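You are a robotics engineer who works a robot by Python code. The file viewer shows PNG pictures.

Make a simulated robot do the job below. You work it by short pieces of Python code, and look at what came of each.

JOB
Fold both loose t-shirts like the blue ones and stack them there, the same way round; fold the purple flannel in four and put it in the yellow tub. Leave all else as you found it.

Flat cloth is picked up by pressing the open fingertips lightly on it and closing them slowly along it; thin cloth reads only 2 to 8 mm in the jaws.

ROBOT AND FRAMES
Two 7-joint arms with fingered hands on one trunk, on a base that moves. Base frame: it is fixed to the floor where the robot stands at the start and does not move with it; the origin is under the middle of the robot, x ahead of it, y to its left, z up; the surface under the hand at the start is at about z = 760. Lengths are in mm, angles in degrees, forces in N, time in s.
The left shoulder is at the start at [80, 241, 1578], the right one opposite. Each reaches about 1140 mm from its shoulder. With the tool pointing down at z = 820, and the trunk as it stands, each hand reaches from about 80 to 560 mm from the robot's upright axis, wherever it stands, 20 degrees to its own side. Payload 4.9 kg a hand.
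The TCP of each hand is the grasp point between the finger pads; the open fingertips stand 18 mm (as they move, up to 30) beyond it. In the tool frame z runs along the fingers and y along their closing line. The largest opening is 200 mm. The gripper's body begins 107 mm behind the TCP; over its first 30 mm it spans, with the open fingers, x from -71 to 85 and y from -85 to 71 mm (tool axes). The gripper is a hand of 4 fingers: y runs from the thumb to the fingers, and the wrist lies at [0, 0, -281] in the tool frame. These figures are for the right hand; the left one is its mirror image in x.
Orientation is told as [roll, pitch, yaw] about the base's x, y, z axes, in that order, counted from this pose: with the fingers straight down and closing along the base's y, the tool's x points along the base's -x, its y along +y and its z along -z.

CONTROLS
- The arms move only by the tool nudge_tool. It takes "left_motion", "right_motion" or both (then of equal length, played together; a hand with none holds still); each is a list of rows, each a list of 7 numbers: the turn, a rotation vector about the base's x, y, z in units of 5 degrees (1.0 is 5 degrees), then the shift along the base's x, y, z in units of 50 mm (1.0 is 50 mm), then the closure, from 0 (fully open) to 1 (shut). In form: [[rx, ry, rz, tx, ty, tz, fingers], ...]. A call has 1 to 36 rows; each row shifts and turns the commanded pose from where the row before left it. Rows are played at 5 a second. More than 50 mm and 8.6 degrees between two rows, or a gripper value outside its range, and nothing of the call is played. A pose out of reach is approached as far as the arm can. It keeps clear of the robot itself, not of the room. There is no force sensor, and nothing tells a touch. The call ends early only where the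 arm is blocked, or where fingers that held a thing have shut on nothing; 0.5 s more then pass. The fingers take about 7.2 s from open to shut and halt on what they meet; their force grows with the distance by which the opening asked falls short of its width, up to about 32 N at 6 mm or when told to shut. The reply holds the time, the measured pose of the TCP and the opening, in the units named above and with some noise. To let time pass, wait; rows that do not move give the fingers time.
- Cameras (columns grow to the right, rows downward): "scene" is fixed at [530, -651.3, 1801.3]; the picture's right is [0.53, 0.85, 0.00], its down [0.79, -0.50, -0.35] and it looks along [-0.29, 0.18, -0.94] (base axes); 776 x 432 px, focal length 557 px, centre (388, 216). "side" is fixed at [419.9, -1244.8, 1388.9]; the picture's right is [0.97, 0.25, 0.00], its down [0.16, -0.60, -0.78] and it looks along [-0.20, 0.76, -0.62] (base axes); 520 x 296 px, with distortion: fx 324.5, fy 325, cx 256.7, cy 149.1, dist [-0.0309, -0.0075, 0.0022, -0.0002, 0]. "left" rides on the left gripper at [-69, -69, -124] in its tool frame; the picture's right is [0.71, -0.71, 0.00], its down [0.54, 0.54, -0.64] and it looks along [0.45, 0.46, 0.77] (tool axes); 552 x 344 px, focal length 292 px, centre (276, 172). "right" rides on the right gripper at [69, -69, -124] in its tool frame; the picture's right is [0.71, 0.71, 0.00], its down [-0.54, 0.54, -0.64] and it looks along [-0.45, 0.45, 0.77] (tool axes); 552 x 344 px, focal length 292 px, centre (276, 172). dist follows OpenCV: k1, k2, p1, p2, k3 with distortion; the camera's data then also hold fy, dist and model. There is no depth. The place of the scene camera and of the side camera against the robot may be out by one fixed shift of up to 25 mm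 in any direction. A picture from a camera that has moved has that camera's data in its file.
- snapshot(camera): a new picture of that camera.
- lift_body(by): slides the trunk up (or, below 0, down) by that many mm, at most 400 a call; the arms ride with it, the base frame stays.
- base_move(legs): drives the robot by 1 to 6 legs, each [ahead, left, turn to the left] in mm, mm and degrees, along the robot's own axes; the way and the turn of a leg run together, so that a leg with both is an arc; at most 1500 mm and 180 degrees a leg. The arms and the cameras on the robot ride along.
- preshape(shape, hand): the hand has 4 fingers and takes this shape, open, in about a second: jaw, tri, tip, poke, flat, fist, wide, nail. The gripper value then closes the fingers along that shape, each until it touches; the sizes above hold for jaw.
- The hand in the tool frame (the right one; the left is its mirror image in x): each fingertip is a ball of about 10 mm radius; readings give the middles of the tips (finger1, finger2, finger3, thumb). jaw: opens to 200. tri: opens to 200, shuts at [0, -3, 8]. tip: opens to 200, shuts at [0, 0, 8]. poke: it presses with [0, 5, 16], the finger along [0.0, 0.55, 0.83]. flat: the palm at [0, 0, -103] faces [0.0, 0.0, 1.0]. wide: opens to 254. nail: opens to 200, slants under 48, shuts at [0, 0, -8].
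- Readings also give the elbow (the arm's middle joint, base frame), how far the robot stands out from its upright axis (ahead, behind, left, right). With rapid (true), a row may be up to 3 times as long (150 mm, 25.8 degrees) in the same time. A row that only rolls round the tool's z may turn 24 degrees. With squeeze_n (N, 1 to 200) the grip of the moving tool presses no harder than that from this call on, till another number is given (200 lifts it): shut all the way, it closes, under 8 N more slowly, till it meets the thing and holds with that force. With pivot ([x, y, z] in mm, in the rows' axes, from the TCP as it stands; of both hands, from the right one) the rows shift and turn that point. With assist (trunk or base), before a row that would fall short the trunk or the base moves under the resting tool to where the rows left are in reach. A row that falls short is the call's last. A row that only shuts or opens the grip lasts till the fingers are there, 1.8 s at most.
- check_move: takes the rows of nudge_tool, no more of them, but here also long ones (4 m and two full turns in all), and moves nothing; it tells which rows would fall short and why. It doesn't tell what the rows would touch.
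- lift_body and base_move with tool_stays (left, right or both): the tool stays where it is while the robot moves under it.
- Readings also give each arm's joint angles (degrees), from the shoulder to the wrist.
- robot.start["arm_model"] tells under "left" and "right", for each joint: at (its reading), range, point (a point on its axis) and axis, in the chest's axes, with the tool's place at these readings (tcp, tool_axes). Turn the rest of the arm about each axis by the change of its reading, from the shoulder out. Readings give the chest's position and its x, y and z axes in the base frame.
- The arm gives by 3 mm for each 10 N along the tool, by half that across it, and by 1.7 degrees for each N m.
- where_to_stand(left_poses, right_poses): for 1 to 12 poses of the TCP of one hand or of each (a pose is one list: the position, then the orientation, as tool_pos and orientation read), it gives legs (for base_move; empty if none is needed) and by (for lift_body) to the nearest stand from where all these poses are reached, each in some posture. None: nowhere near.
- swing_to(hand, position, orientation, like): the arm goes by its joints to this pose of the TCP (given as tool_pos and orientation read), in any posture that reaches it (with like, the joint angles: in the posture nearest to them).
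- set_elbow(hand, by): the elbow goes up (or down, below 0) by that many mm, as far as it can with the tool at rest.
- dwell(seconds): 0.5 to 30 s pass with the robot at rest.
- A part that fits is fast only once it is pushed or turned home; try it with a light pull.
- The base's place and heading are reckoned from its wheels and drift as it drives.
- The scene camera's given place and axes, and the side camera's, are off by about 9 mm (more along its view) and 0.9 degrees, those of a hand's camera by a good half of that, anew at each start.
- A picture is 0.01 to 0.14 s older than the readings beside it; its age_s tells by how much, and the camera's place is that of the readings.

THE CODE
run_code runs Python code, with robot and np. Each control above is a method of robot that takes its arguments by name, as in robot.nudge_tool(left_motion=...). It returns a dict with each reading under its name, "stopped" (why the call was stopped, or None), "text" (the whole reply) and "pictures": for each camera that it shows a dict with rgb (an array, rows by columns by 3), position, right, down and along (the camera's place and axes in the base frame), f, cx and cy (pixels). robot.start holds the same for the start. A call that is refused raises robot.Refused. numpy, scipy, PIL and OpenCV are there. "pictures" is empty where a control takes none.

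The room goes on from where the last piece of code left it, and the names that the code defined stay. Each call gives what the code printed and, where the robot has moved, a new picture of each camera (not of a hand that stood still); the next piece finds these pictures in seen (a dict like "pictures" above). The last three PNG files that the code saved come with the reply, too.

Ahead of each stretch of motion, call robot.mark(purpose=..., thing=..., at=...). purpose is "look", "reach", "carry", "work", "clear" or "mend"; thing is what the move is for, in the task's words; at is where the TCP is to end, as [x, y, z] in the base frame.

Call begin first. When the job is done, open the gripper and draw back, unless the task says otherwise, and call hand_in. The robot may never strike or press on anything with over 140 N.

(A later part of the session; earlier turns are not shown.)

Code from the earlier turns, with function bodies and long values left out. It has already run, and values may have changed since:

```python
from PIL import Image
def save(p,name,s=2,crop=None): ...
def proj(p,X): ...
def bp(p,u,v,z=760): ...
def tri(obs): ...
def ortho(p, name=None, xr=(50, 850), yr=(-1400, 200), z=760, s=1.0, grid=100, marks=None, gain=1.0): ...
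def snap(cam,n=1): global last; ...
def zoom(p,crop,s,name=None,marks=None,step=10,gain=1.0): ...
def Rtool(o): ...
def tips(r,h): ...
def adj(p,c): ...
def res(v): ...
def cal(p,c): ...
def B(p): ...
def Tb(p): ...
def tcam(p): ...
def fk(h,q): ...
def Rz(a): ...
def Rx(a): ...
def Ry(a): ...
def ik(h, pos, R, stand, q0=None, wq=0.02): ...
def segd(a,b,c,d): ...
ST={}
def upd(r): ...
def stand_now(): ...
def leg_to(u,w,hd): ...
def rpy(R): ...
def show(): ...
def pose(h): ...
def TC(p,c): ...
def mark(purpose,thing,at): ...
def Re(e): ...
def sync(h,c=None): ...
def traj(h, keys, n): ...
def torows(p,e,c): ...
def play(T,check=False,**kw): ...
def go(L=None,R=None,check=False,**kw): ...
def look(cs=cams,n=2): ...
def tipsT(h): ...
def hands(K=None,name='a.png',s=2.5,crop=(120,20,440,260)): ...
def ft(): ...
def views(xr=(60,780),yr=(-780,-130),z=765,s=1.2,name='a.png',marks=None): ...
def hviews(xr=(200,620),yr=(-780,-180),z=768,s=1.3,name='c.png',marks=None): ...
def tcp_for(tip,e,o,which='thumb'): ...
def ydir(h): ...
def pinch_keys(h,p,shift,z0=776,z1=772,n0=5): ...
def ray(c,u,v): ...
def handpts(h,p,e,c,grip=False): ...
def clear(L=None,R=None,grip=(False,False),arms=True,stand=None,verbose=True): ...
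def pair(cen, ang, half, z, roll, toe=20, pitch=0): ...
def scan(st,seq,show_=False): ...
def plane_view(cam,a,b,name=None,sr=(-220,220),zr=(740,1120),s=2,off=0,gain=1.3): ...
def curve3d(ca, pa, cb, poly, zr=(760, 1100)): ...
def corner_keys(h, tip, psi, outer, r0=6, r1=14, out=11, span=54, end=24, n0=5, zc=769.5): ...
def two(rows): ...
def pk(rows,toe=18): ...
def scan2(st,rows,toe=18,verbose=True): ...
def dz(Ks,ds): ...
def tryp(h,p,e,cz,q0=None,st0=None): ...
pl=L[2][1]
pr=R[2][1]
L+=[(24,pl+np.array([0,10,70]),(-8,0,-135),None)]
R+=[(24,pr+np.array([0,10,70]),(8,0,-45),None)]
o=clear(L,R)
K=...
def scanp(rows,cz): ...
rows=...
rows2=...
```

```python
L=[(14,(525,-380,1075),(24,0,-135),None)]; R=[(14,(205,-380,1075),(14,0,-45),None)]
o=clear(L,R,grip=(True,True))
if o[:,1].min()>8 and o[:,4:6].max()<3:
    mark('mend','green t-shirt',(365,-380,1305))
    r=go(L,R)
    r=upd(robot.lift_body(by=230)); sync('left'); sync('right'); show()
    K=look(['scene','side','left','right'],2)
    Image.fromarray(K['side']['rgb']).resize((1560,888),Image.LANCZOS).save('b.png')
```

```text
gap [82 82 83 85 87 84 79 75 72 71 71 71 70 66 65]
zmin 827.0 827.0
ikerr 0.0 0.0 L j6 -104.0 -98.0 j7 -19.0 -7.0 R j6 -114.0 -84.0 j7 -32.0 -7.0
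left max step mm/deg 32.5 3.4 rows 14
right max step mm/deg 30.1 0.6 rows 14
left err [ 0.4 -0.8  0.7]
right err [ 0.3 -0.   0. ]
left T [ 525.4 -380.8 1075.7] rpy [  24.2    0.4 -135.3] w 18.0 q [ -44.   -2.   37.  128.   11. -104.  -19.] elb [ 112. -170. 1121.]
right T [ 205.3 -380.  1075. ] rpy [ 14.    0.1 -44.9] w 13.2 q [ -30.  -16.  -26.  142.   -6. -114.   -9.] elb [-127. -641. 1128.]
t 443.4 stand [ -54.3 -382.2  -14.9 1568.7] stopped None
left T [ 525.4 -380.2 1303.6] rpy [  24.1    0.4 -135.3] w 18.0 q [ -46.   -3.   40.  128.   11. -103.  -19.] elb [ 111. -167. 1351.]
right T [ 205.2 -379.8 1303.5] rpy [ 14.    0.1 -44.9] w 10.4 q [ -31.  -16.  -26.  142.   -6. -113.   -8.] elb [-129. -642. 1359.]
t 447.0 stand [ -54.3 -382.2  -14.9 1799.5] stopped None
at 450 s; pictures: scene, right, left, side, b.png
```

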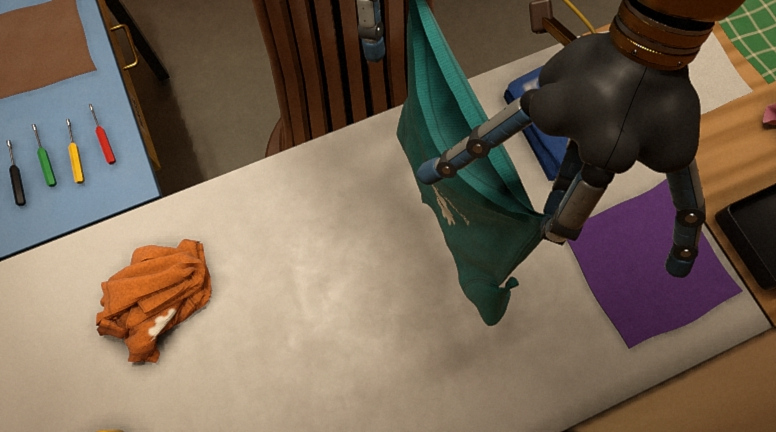

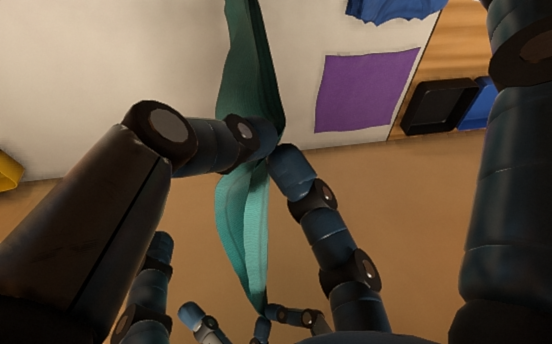

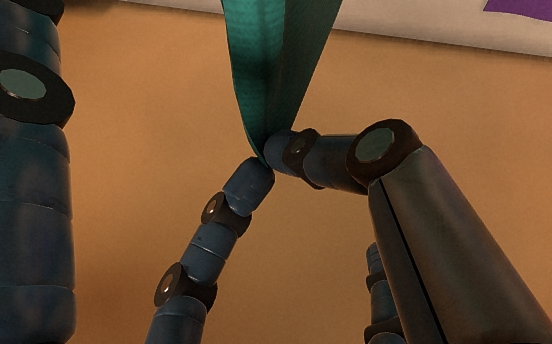

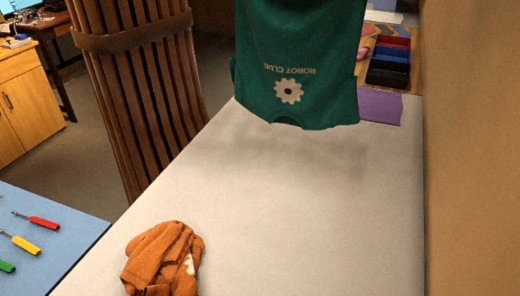

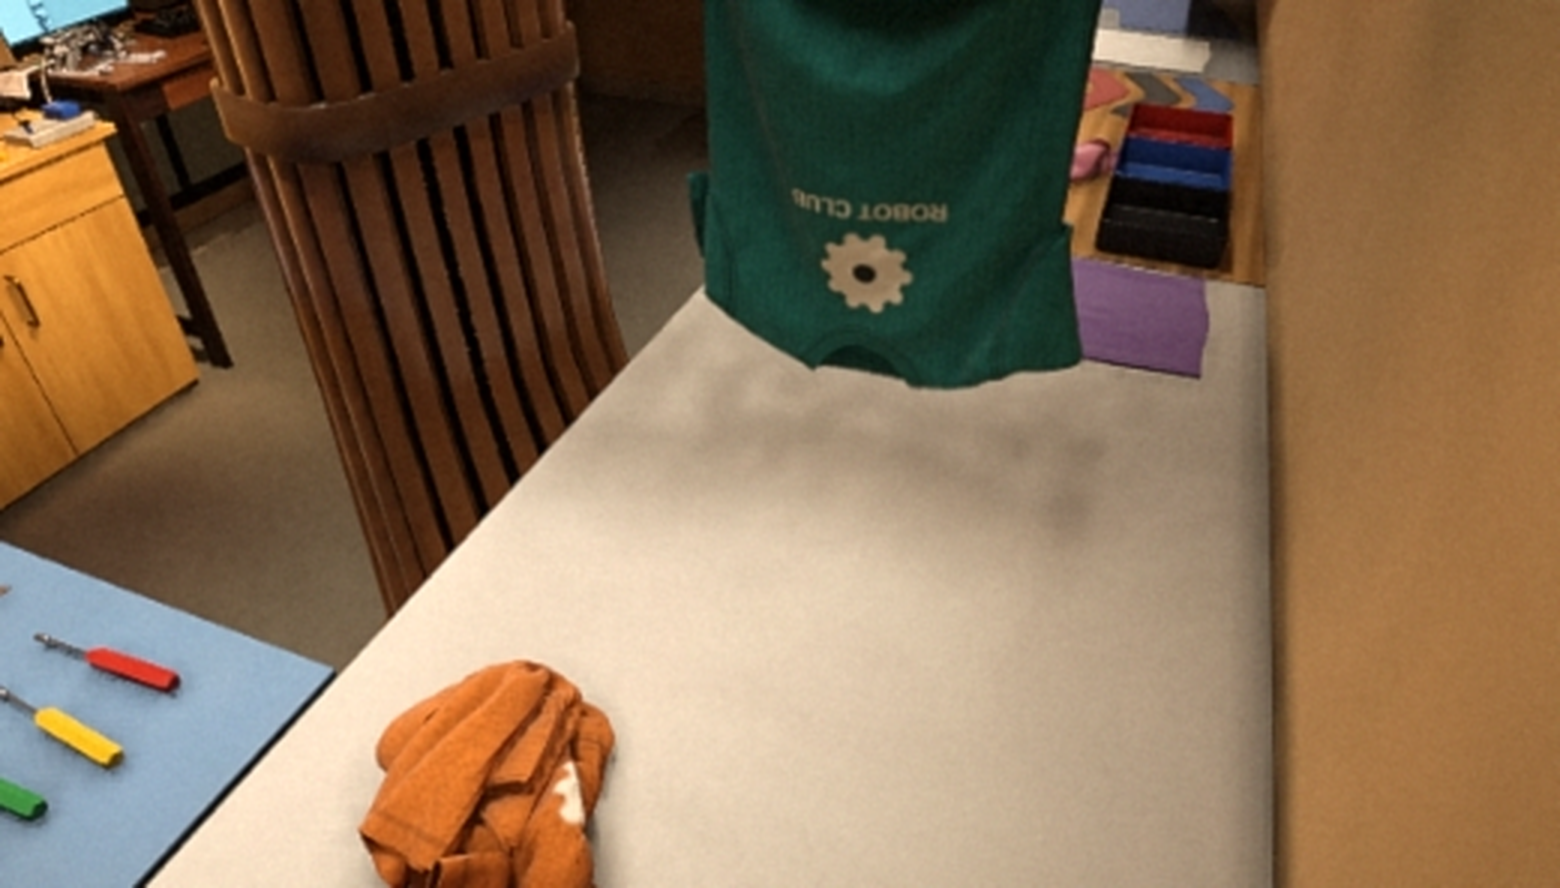

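```python
L=[(8,(527,-240,1290),(28,0,-128),None),(12,(527,-245,1228),(26,0,-130),None),(24,(527,-470,1010),(18,0,-135),None)]
R=[(8,(207,-240,1290),(22,0,-45),None),(12,(207,-245,1228),(18,0,-45),None),(24,(207,-470,1010),(12,0,-45),None)]
o=clear(L,R,grip=(True,True))
if o[:,1].min()>8 and o[:,4:6].max()<3:
    mark('mend','green t-shirt',(367,-705,800))
    r=go(L,R)
    K=look(['scene','side'],2)
    Image.fromarray(K['side']['rgb']).resize((1560,888),Image.LANCZOS).save('b.png')
    Image.fromarray(K['scene']['rgb']).resize((1552,864),Image.LANCZOS).save('a.png')
```

```text
gap [ 67  65  60  52  43  34  25  20  20  26  37  49  52  57  66  77  89 102 105 105 105 105 105 105 105]
zmin 987.0 988.0
ikerr 0.0 0.0 L j6 -103.0 -68.0 j7 -23.0 -14.0 R j6 -113.0 -71.0 j7 -21.0 10.0
left max step mm/deg 36.2 1.5 rows 24
right max step mm/deg 36.2 1.5 rows 24
left err [-0.1 -0.1  2.3]
right err [-0.3 -0.4  1.7]
left T [ 526.9 -470.1 1012.3] rpy [  18.2    0.1 -134.8] w 18.0 q [-45.   0.  28.  86.   4. -68. -13.] elb [ 119. -193. 1352.]
right T [ 206.7 -470.4 1011.7] rpy [ 12.1  -0.2 -44.7] w 10.4 q [-30. -28.  -8. 110.   1. -71. -24.] elb [-206. -676. 1383.]
t 455.3 stand [ -54.3 -382.2  -14.9 1798.6] stopped None
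at 456 s; pictures: scene, right, left, side, b.png, a.png
```

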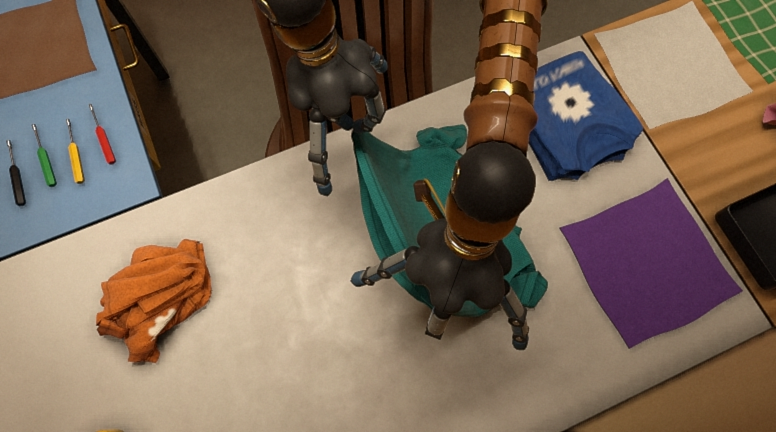

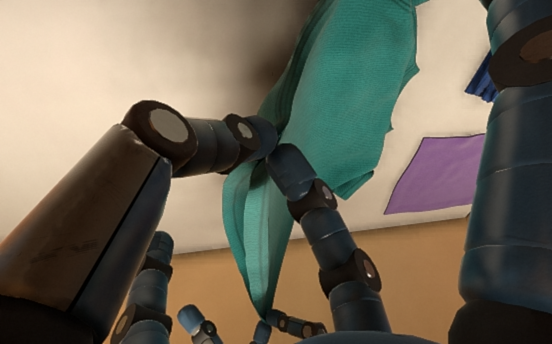

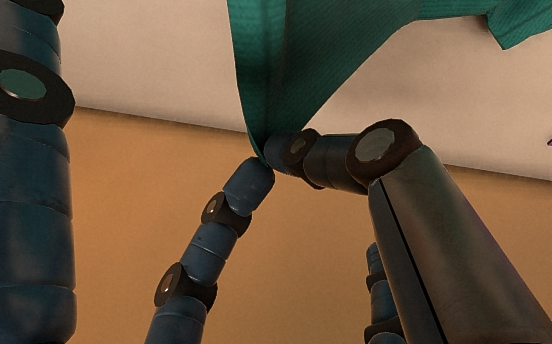

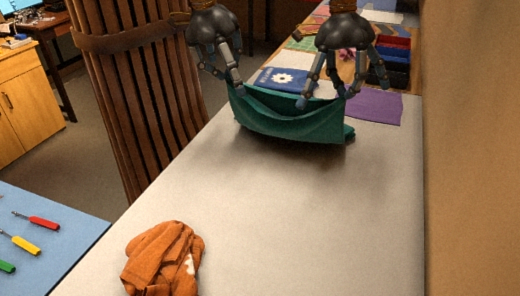

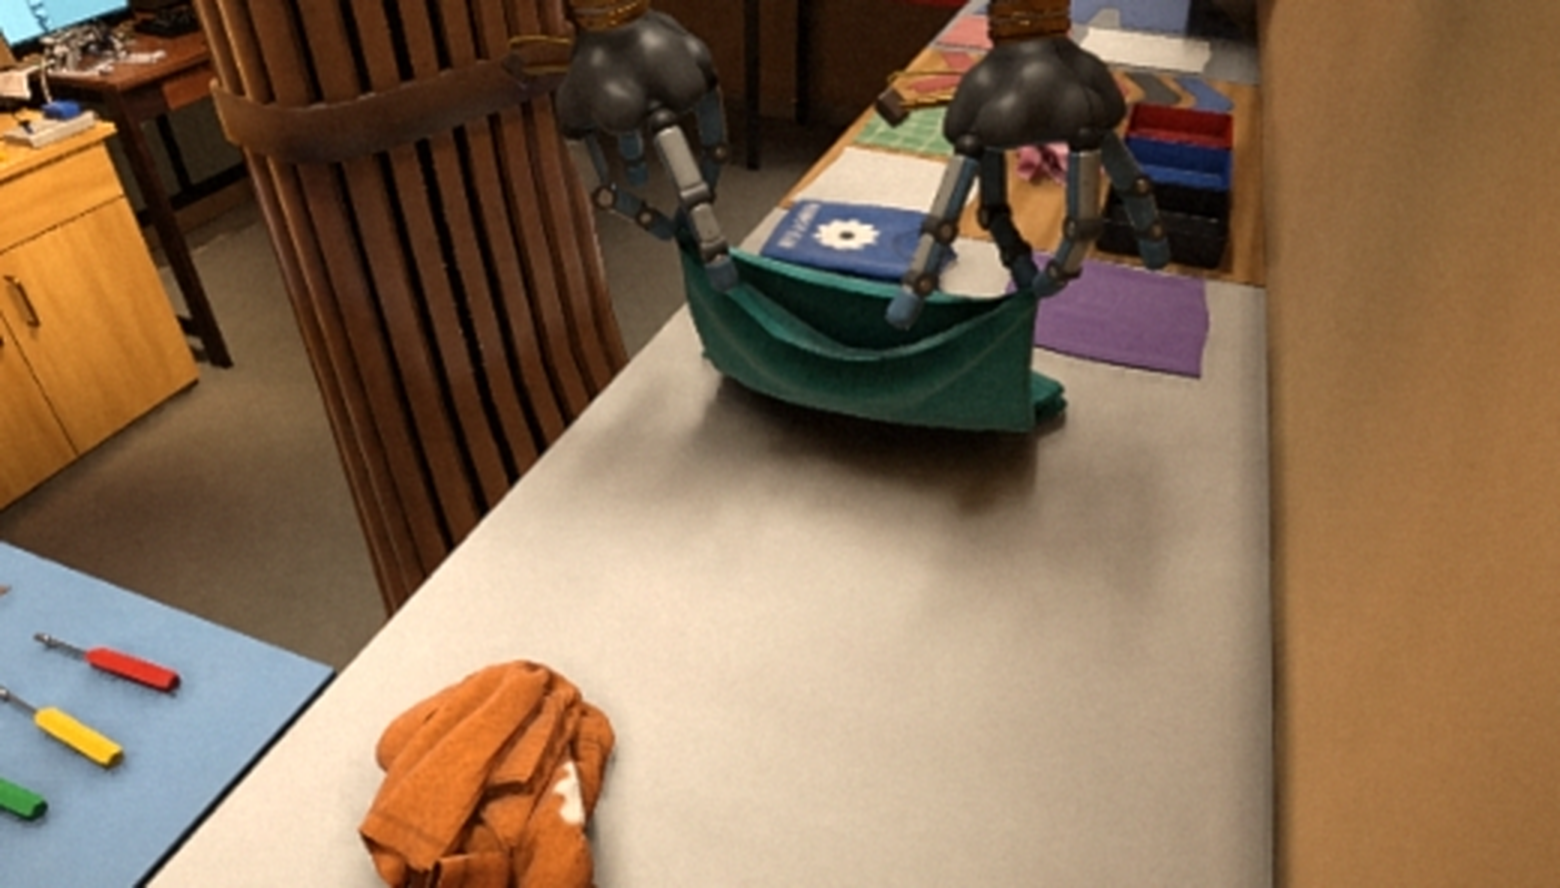

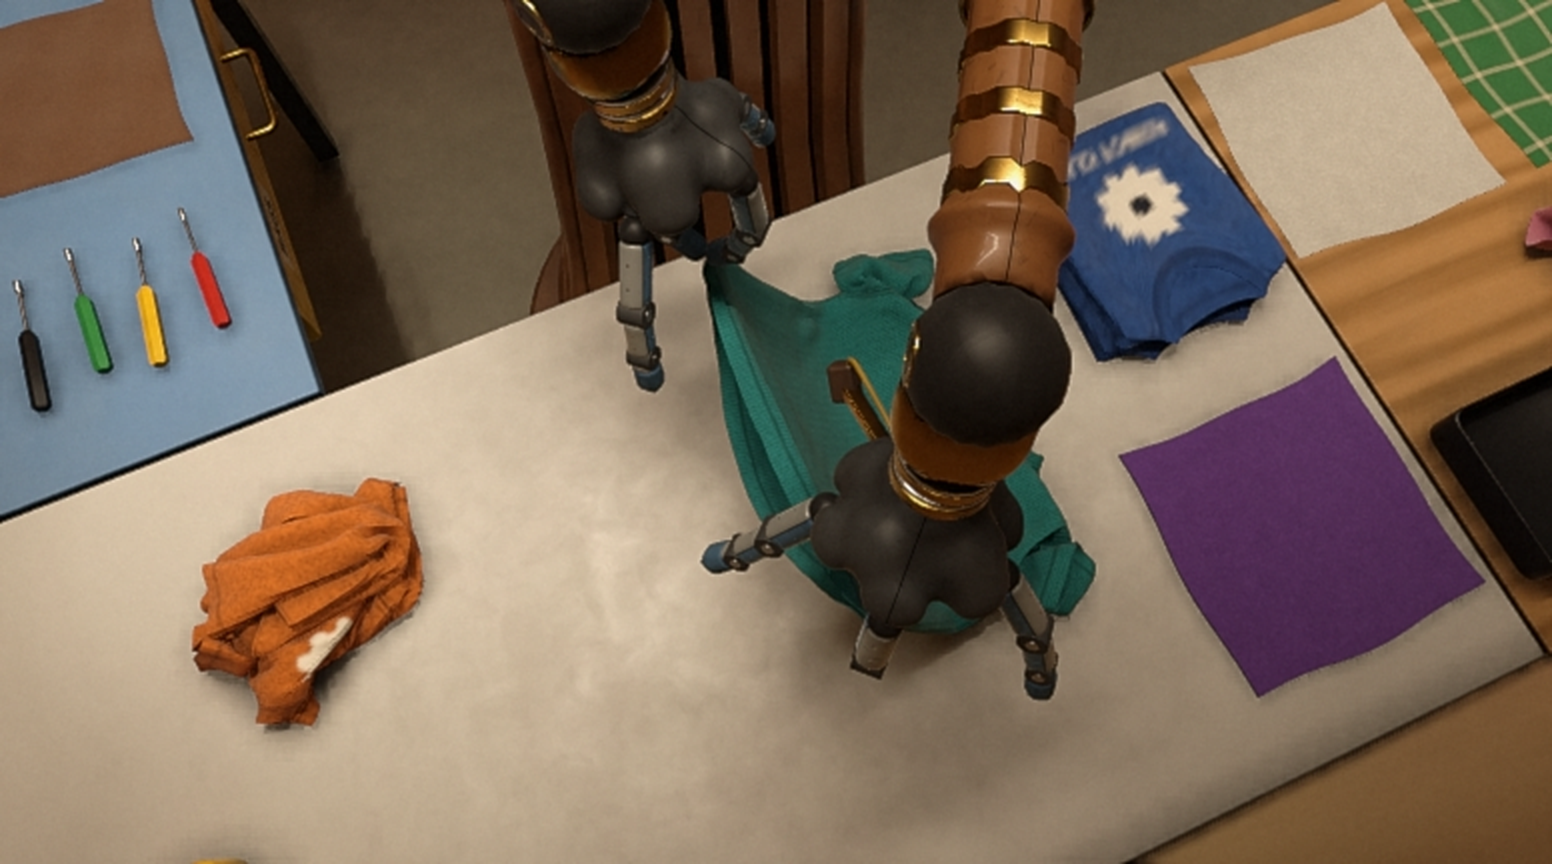

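```python
r=upd(robot.lift_body(by=-230,tool_stays='both')); sync('left'); sync('right'); show()
L=[(8,(527,-600,900),(14,0,-135),None),(15,(527,-700,800),(6,0,-135),None)]
R=[(8,(205,-600,900),(8,0,-45),None),(15,(205,-700,800),(6,0,-45),None)]
o=clear(L,R,grip=(True,True))
if o[:,1].min()>8 and o[:,4:6].max()<3:
    r=go(L,R)
    K=look(['scene','side'],2)
    Image.fromarray(K['side']['rgb']).resize((1560,888),Image.LANCZOS).save('b.png')
    Image.fromarray(K['scene']['rgb']).resize((1552,864),Image.LANCZOS).save('a.png')
```

```text
left T [ 526.5 -469.9 1013. ] rpy [  17.8    0.  -134.9] w 18.0 q [ -48.    4.   31.  114.    2. -100.  -13.] elb [ 132. -218. 1127.]
right T [ 206.6 -469.6 1012.1] rpy [ 12.2  -0.2 -44.6] w 10.4 q [ -31.  -26.  -10.  141.   -0. -103.  -21.] elb [-196. -673. 1151.]
t 459.3 stand [ -54.3 -382.2  -14.9 1570.6] stopped None
gap [ 93  94  98 104 104 104 103 103 103 103 104 105 106 107 108 109]
zmin 779.0 779.0
ikerr 0.0 0.0 L j6 -100.0 -71.0 j7 -13.0 -1.0 R j6 -103.0 -80.0 j7 -49.0 -20.0
left max step mm/deg 28.6 1.5 rows 15
right max step mm/deg 28.5 0.7 rows 15
left err [-0.4 -0.1 -0.8]
right err [-0.3 -0.5 -0.9]
left T [ 526.6 -700.1  799.2] rpy [   6.3    0.  -134.9] w 18.0 q [-47.  33.  25.  46. -13. -70.  -1.] elb [ 227. -402. 1213.]
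right T [ 204.7 -700.5  799.1] rpy [  5.9   0.1 -45. ] w 10.4 q [-26. -30.  17. 113.  13. -80. -50.] elb [-221. -686. 1161.]
t 463.2 stand [ -54.3 -382.2  -14.9 1569.3] stopped None
at 463 s; pictures: scene, right, left, side, b.png, a.png
```

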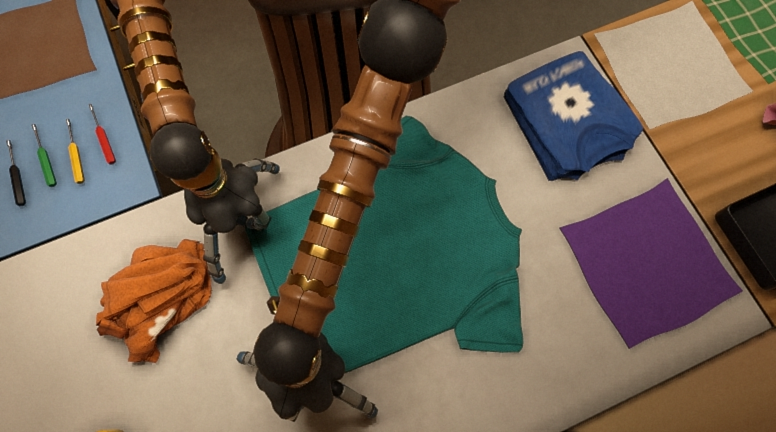

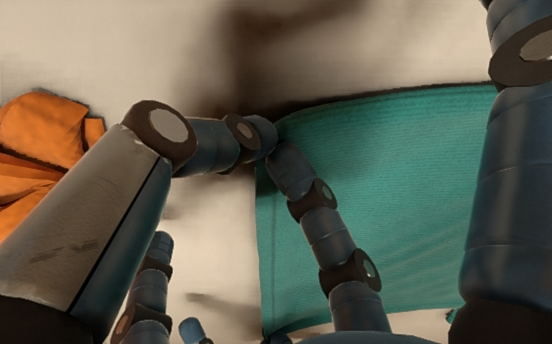

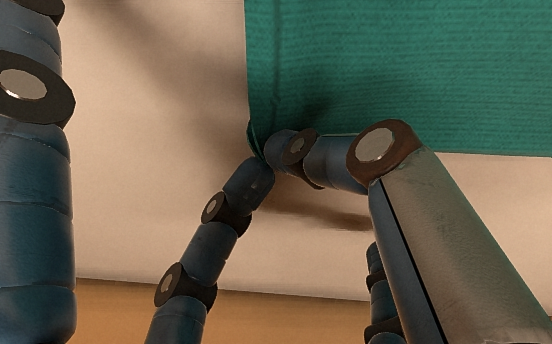

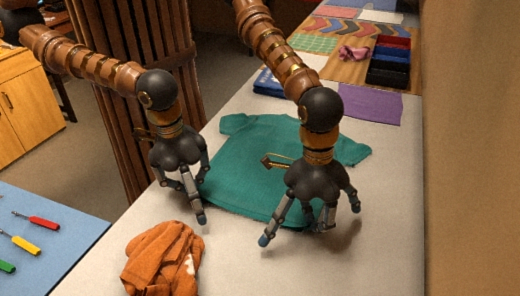

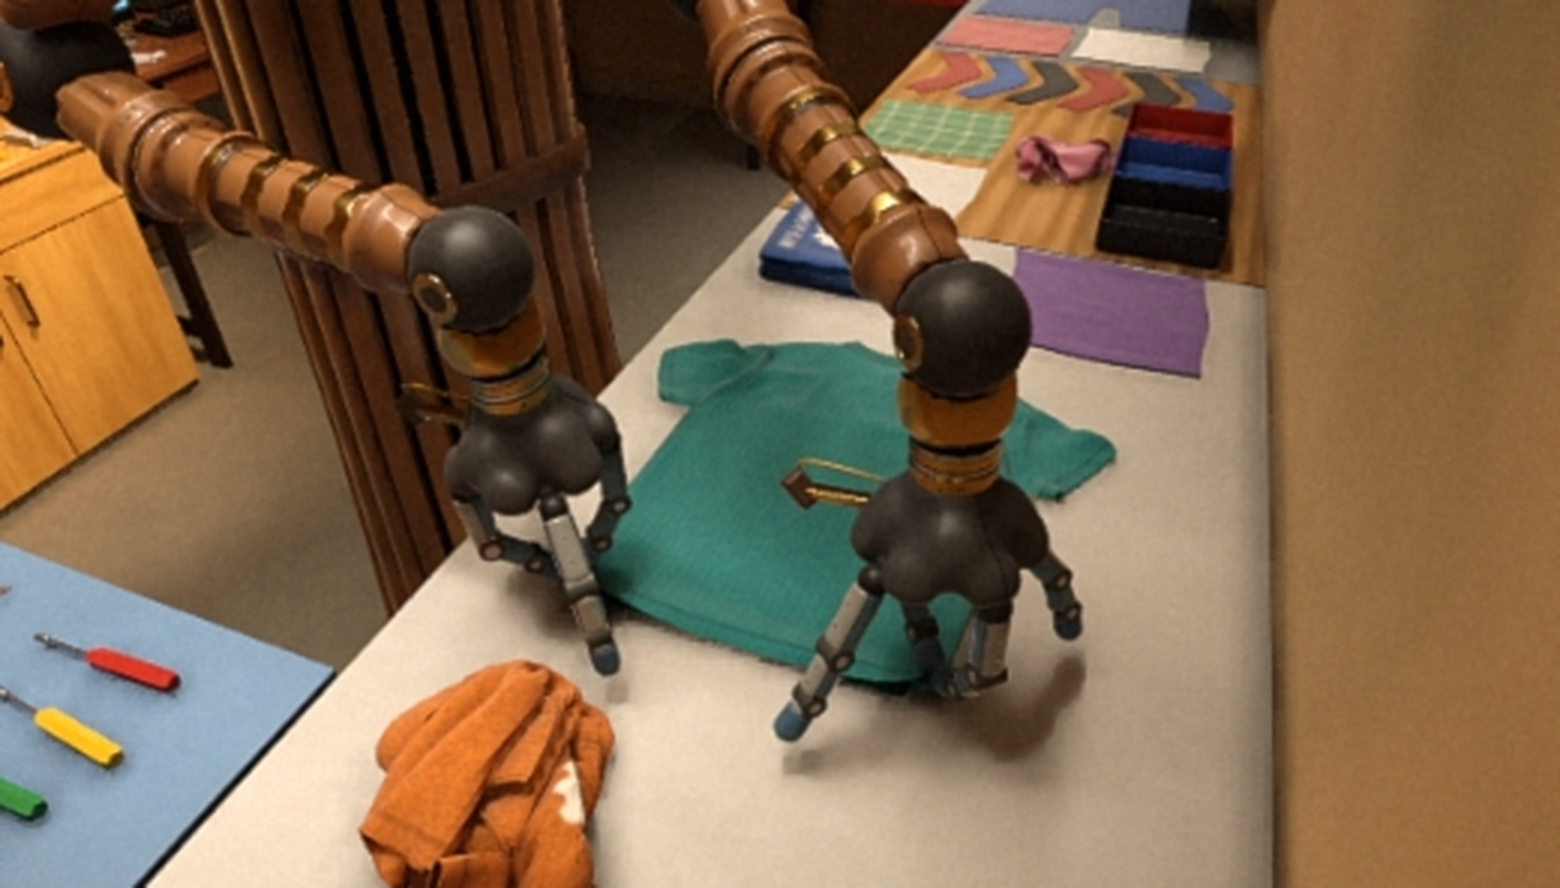

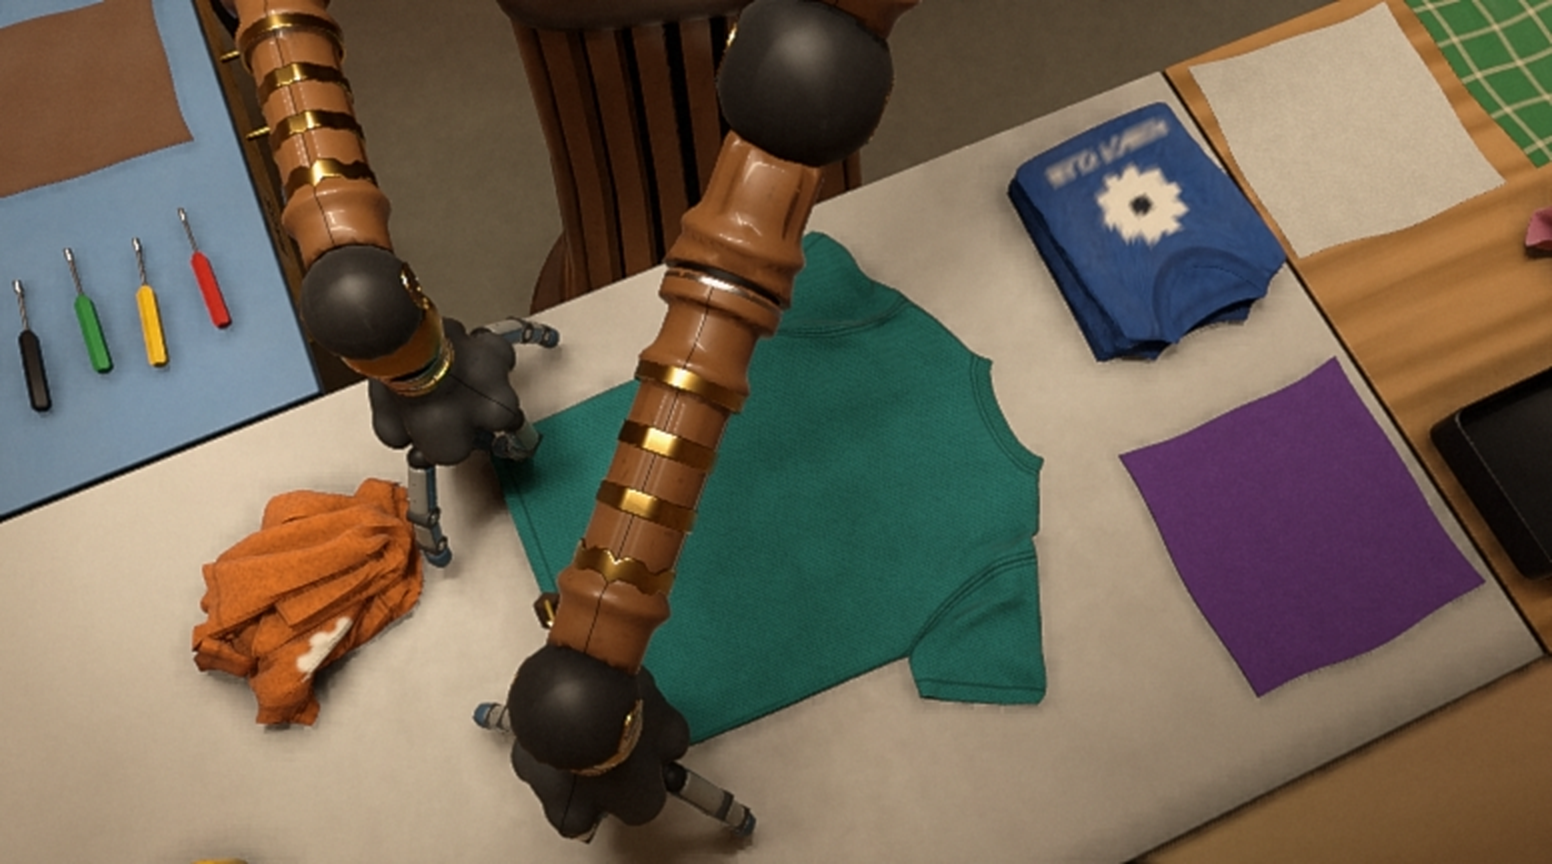

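```python
K=look(['scene','side','left','right'],4)
Image.fromarray(np.hstack([ortho(K['scene'],None,xr=(60,700),yr=(-780,-180),z=766,s=1.35,grid=50,gain=1.3),ortho(K['side'],None,xr=(60,700),yr=(-780,-180),z=766,s=1.35,grid=50,gain=1.3)])).save('c.png')
hands(K,'a.png',s=3,crop=(180,60,400,260)); print(tipsT('left'),tipsT('right'))
```

```text
[[ 439.4 -787.7  795.1]
 [ 532.3 -705.6  797.5]
 [ 608.5 -618.   793.4]
 [ 518.6 -693.2  793.1]] [[ 122.7 -617.7  792.7]
 [ 211.3 -695.6  795.9]
 [ 286.6 -781.5  793. ]
 [ 197.2 -708.3  792.8]]
at 463 s; pictures: c.png, a.png
```

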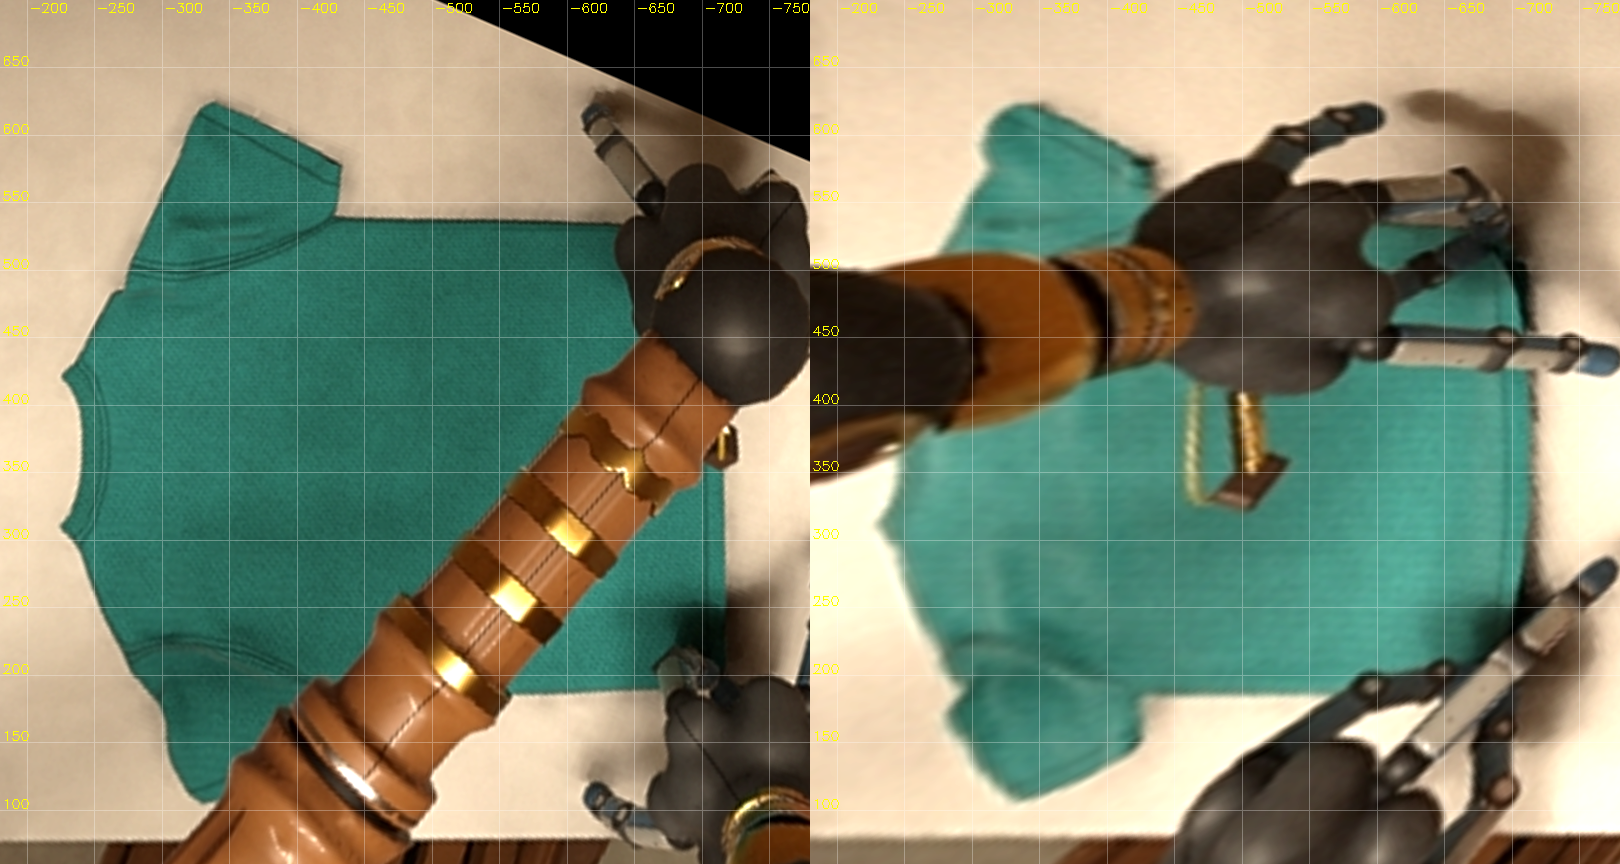

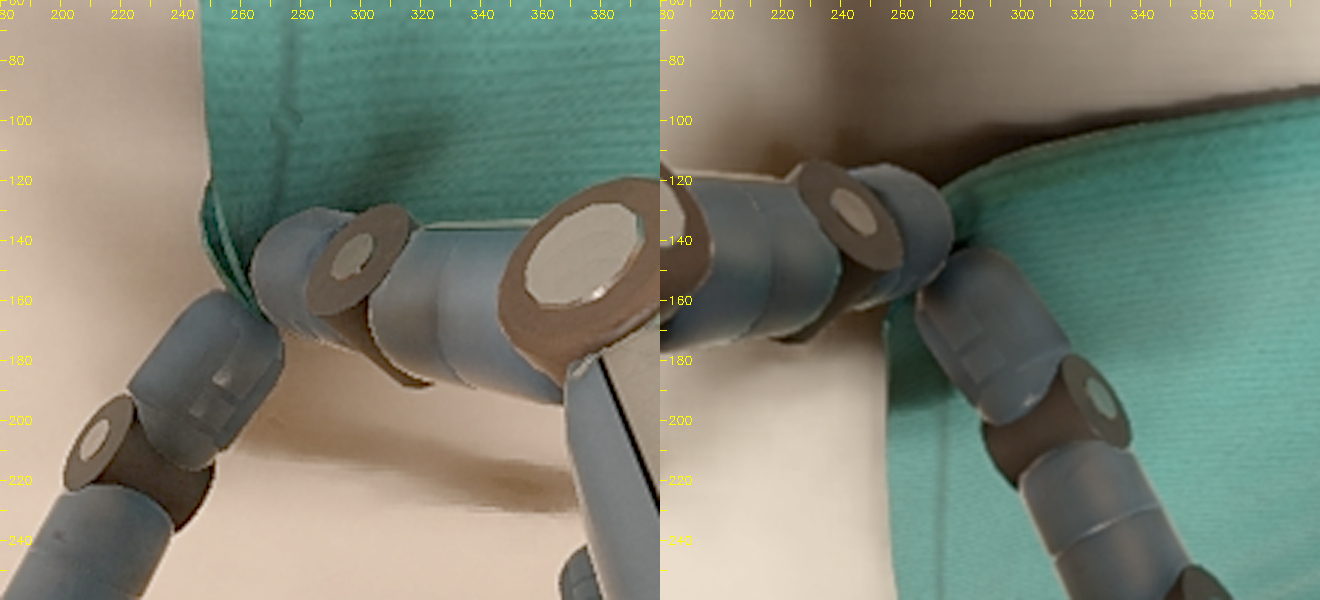

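```python
ck=corner_keys('left',(106,-330),-112,'thumb',r0=5,r1=11,n0=28)
L=[(5,(529,-702,802),None,0.83),(9,(535,-700,860),(4,0,-133),None),(23,ck[0][1]+np.array([5,0,90]),(5,0,-112),None)]
o=clear(L+ck[:3],None,grip=(False,True)); r=go(L+ck[:3],None,check=True); print(ck)
print({k:v for k,v in ST.items() if 'stand' in k or 'out' in k})
```

```text
gap [109 109 109 110 110 111 112 117 124 126 122 108  88  70  61  34   9  39  58  64  86 110 127 134 133 133 133 133 132 132 130 129 127 125 123 122 121]
zmin 755.0 779.0
ikerr 0.0 0.0 L j6 -95.0 -71.0 j7 -1.0 63.0 R j6 -80.0 -80.0 j7 -50.0 -50.0
left max step mm/deg 57.9 2.1 rows 36
every row is in reach
left fingertips at the last pose, as now bent (base frame): [[29.0, -471.0, 773.0], [97.0, -367.0, 776.0], [149.0, -263.0, 771.0], [81.0, -357.0, 770.0]]
[(28, array([ 120.1, -335.7,  780.3]), (5, 0, -112), 0.83), (32, array([ 128.2, -339. ,  777.6]), (6.8, 0, -112), 0.915), (36, array([ 136.8, -342.5,  777.5]), (11, 0, -112), 1.0), (40, None, None, 1.0)]
{'stands out': [720.0, 300.0, 350.0, 410.0], "left joints allow a turn about the tool's z of": [180.0, -190.0], "right joints allow a turn about the tool's z of": [120.0, -180.0]}
at 463 s; pictures: scene, side
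```

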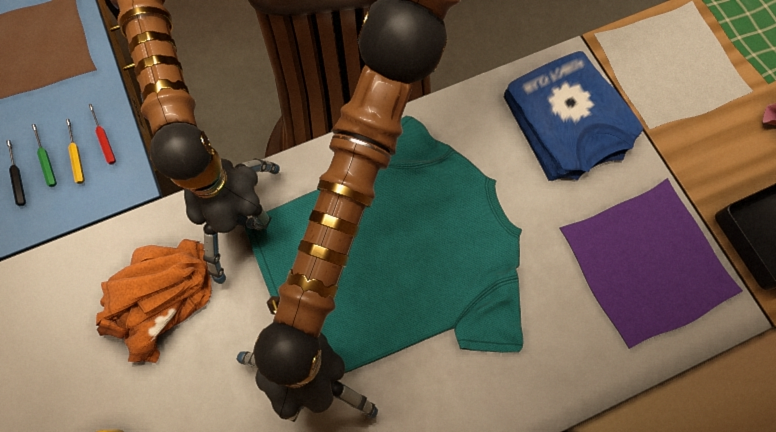

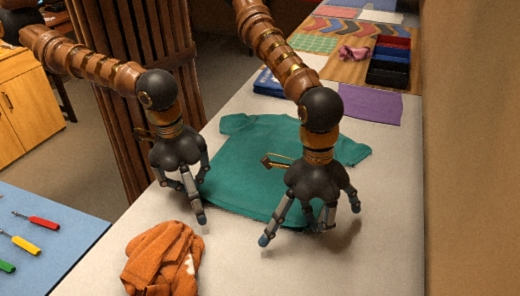

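```python
L=[(5,(529,-702,800),None,0.83),(9,(535,-695,858),(4,0,-133),None),(18,(380,-440,885),(4,0,-122),None),(27,ck[0][1]+np.array([8,0,80]),(5,0,-112),None)]
o=clear(L,None,grip=(False,True))
if o[:,1].min()>8 and o[:,4:6].max()<3:
    mark('reach','green t-shirt',(137,-342,777))
    r=go(L,None)
    K=look(['scene','side','left'],3)
    Image.fromarray(np.hstack([ortho(K['scene'],None,xr=(60,700),yr=(-780,-180),z=766,s=1.35,grid=50,gain=1.3),ortho(K['side'],None,xr=(60,700),yr=(-780,-180),z=766,s=1.35,grid=50,gain=1.3)])).save('c.png')
    Image.fromarray(zoom(K['left'],(100,0,500,260),3,gain=1.5)).save('a.png')
```

```text
gap [109 109 109 110 110 111 112 117 123 126 124 118 113 114 113 103  96  96 100 103 109 116 109 106 112 120 128 131]
zmin 777.0 779.0
ikerr 0.0 0.0 L j6 -98.0 -71.0 j7 -1.0 52.0 R j6 -80.0 -80.0 j7 -50.0 -50.0
left max step mm/deg 43.9 1.5 rows 27
left err [ 0.2  0.3 -1.5]
left T [ 128.3 -335.3  858.8] rpy [   5.     0.2 -112.1] w 33.6 q [-58. -39.  -4. 127.  -7. -85.  54.] elb [   6.   66. 1196.]
right T [ 204.1 -700.   799.7] rpy [  5.8   0.1 -45. ] w 10.4 q [-26. -30.  18. 113.  13. -81. -50.] elb [-220. -686. 1160.]
t 470.4 stand [ -54.3 -382.2  -14.9 1569.1] stopped None
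at 471 s; pictures: scene, left, side, c.png, a.png
```

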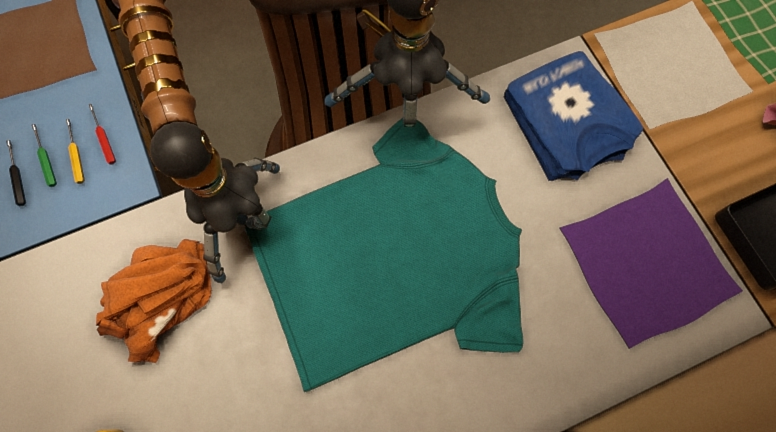

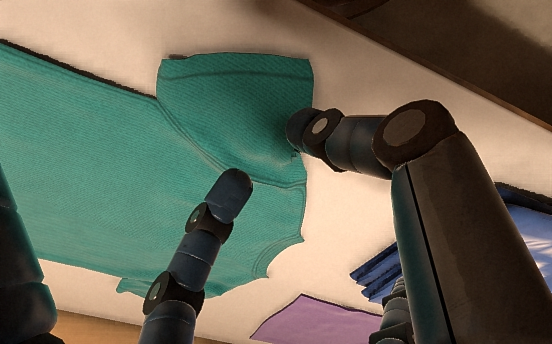

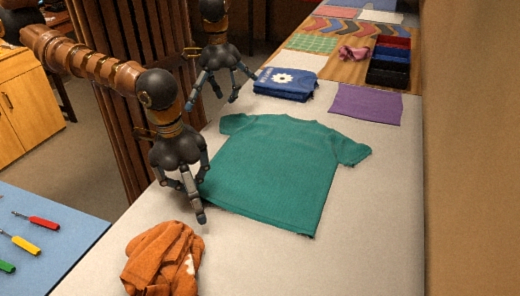

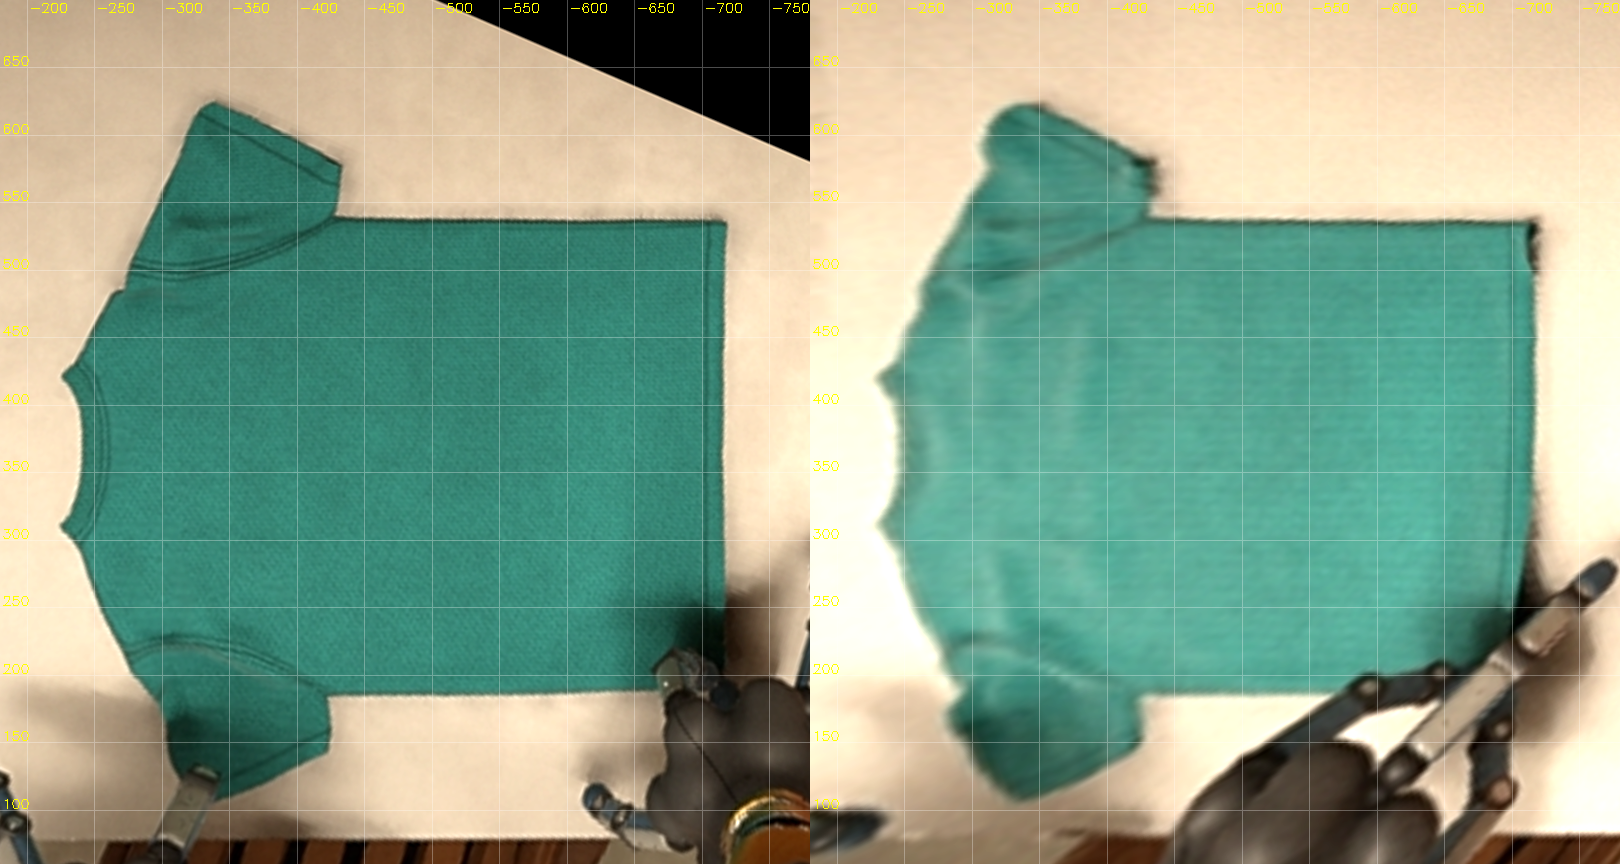

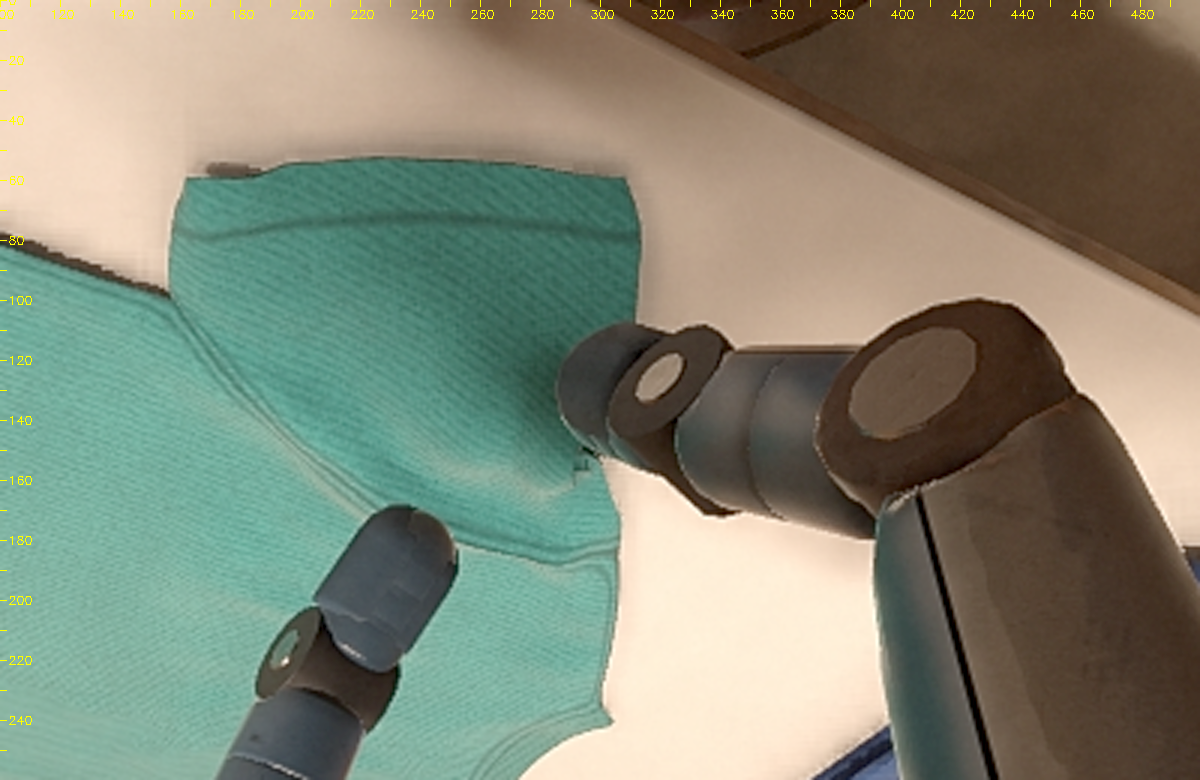

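```python
print(bp(K['left'],308,59,766),bp(K['left'],308,59,775),bp(K['left'],162,59,766))
tip=bp(K['left'],308,59,768)[:2]
L=corner_keys('left',tip,-112,'thumb',r0=5,r1=11,n0=5)
pl=L[2][1]; L+=[(22,pl+np.array([12,0,55]),(8,0,-112),None)]
o=clear(L,None,grip=(False,True)); print(pl)
if o[:,1].min()>8 and o[:,4:6].max()<3:
    r=go(L,None,squeeze_n=9)
    K=look(['scene','side','left'],2); print(tipsT('left'))
    Image.fromarray(zoom(K['left'],(100,0,500,260),3,gain=1.5)).save('a.png')
```

```text
[  99.3 -323.9  766. ] [  96.1 -325.7  775. ] [ 143.5 -419.2  766. ]
gap [131 132 135 138 140 141 140 138 137 135 133 131 130 129 129 129 129 129 129 128 128 128 127]
zmin 755.0 779.0
ikerr 0.0 0.0 L j6 -84.0 -70.0 j7 54.0 60.0 R j6 -80.0 -80.0 j7 -50.0 -50.0
[ 129.4 -336.8  777.5]
left max step mm/deg 23.9 1.4 rows 22
left err [ 0.4 -0.8 -1.1]
left T [ 141.8 -337.6  831.4] rpy [   8.3   -0.2 -112. ] w 15.2 q [-57. -39.  -4. 123.  -9. -78.  54.] elb [   5.   67. 1196.]
right T [ 204.1 -700.   799.7] rpy [  5.8   0.1 -45. ] w 10.4 q [-26. -30.  18. 113.  13. -81. -50.] elb [-220. -686. 1161.]
t 475.4 stand [ -54.3 -382.2  -14.9 1569.4] stopped None
[[  99.3 -444.7  824.6]
 [ 149.2 -340.1  829.5]
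 [ 187.7 -224.2  826.7]
 [ 131.4 -333.7  824.7]]
at 479 s; pictures: scene, left, side, a.png
```

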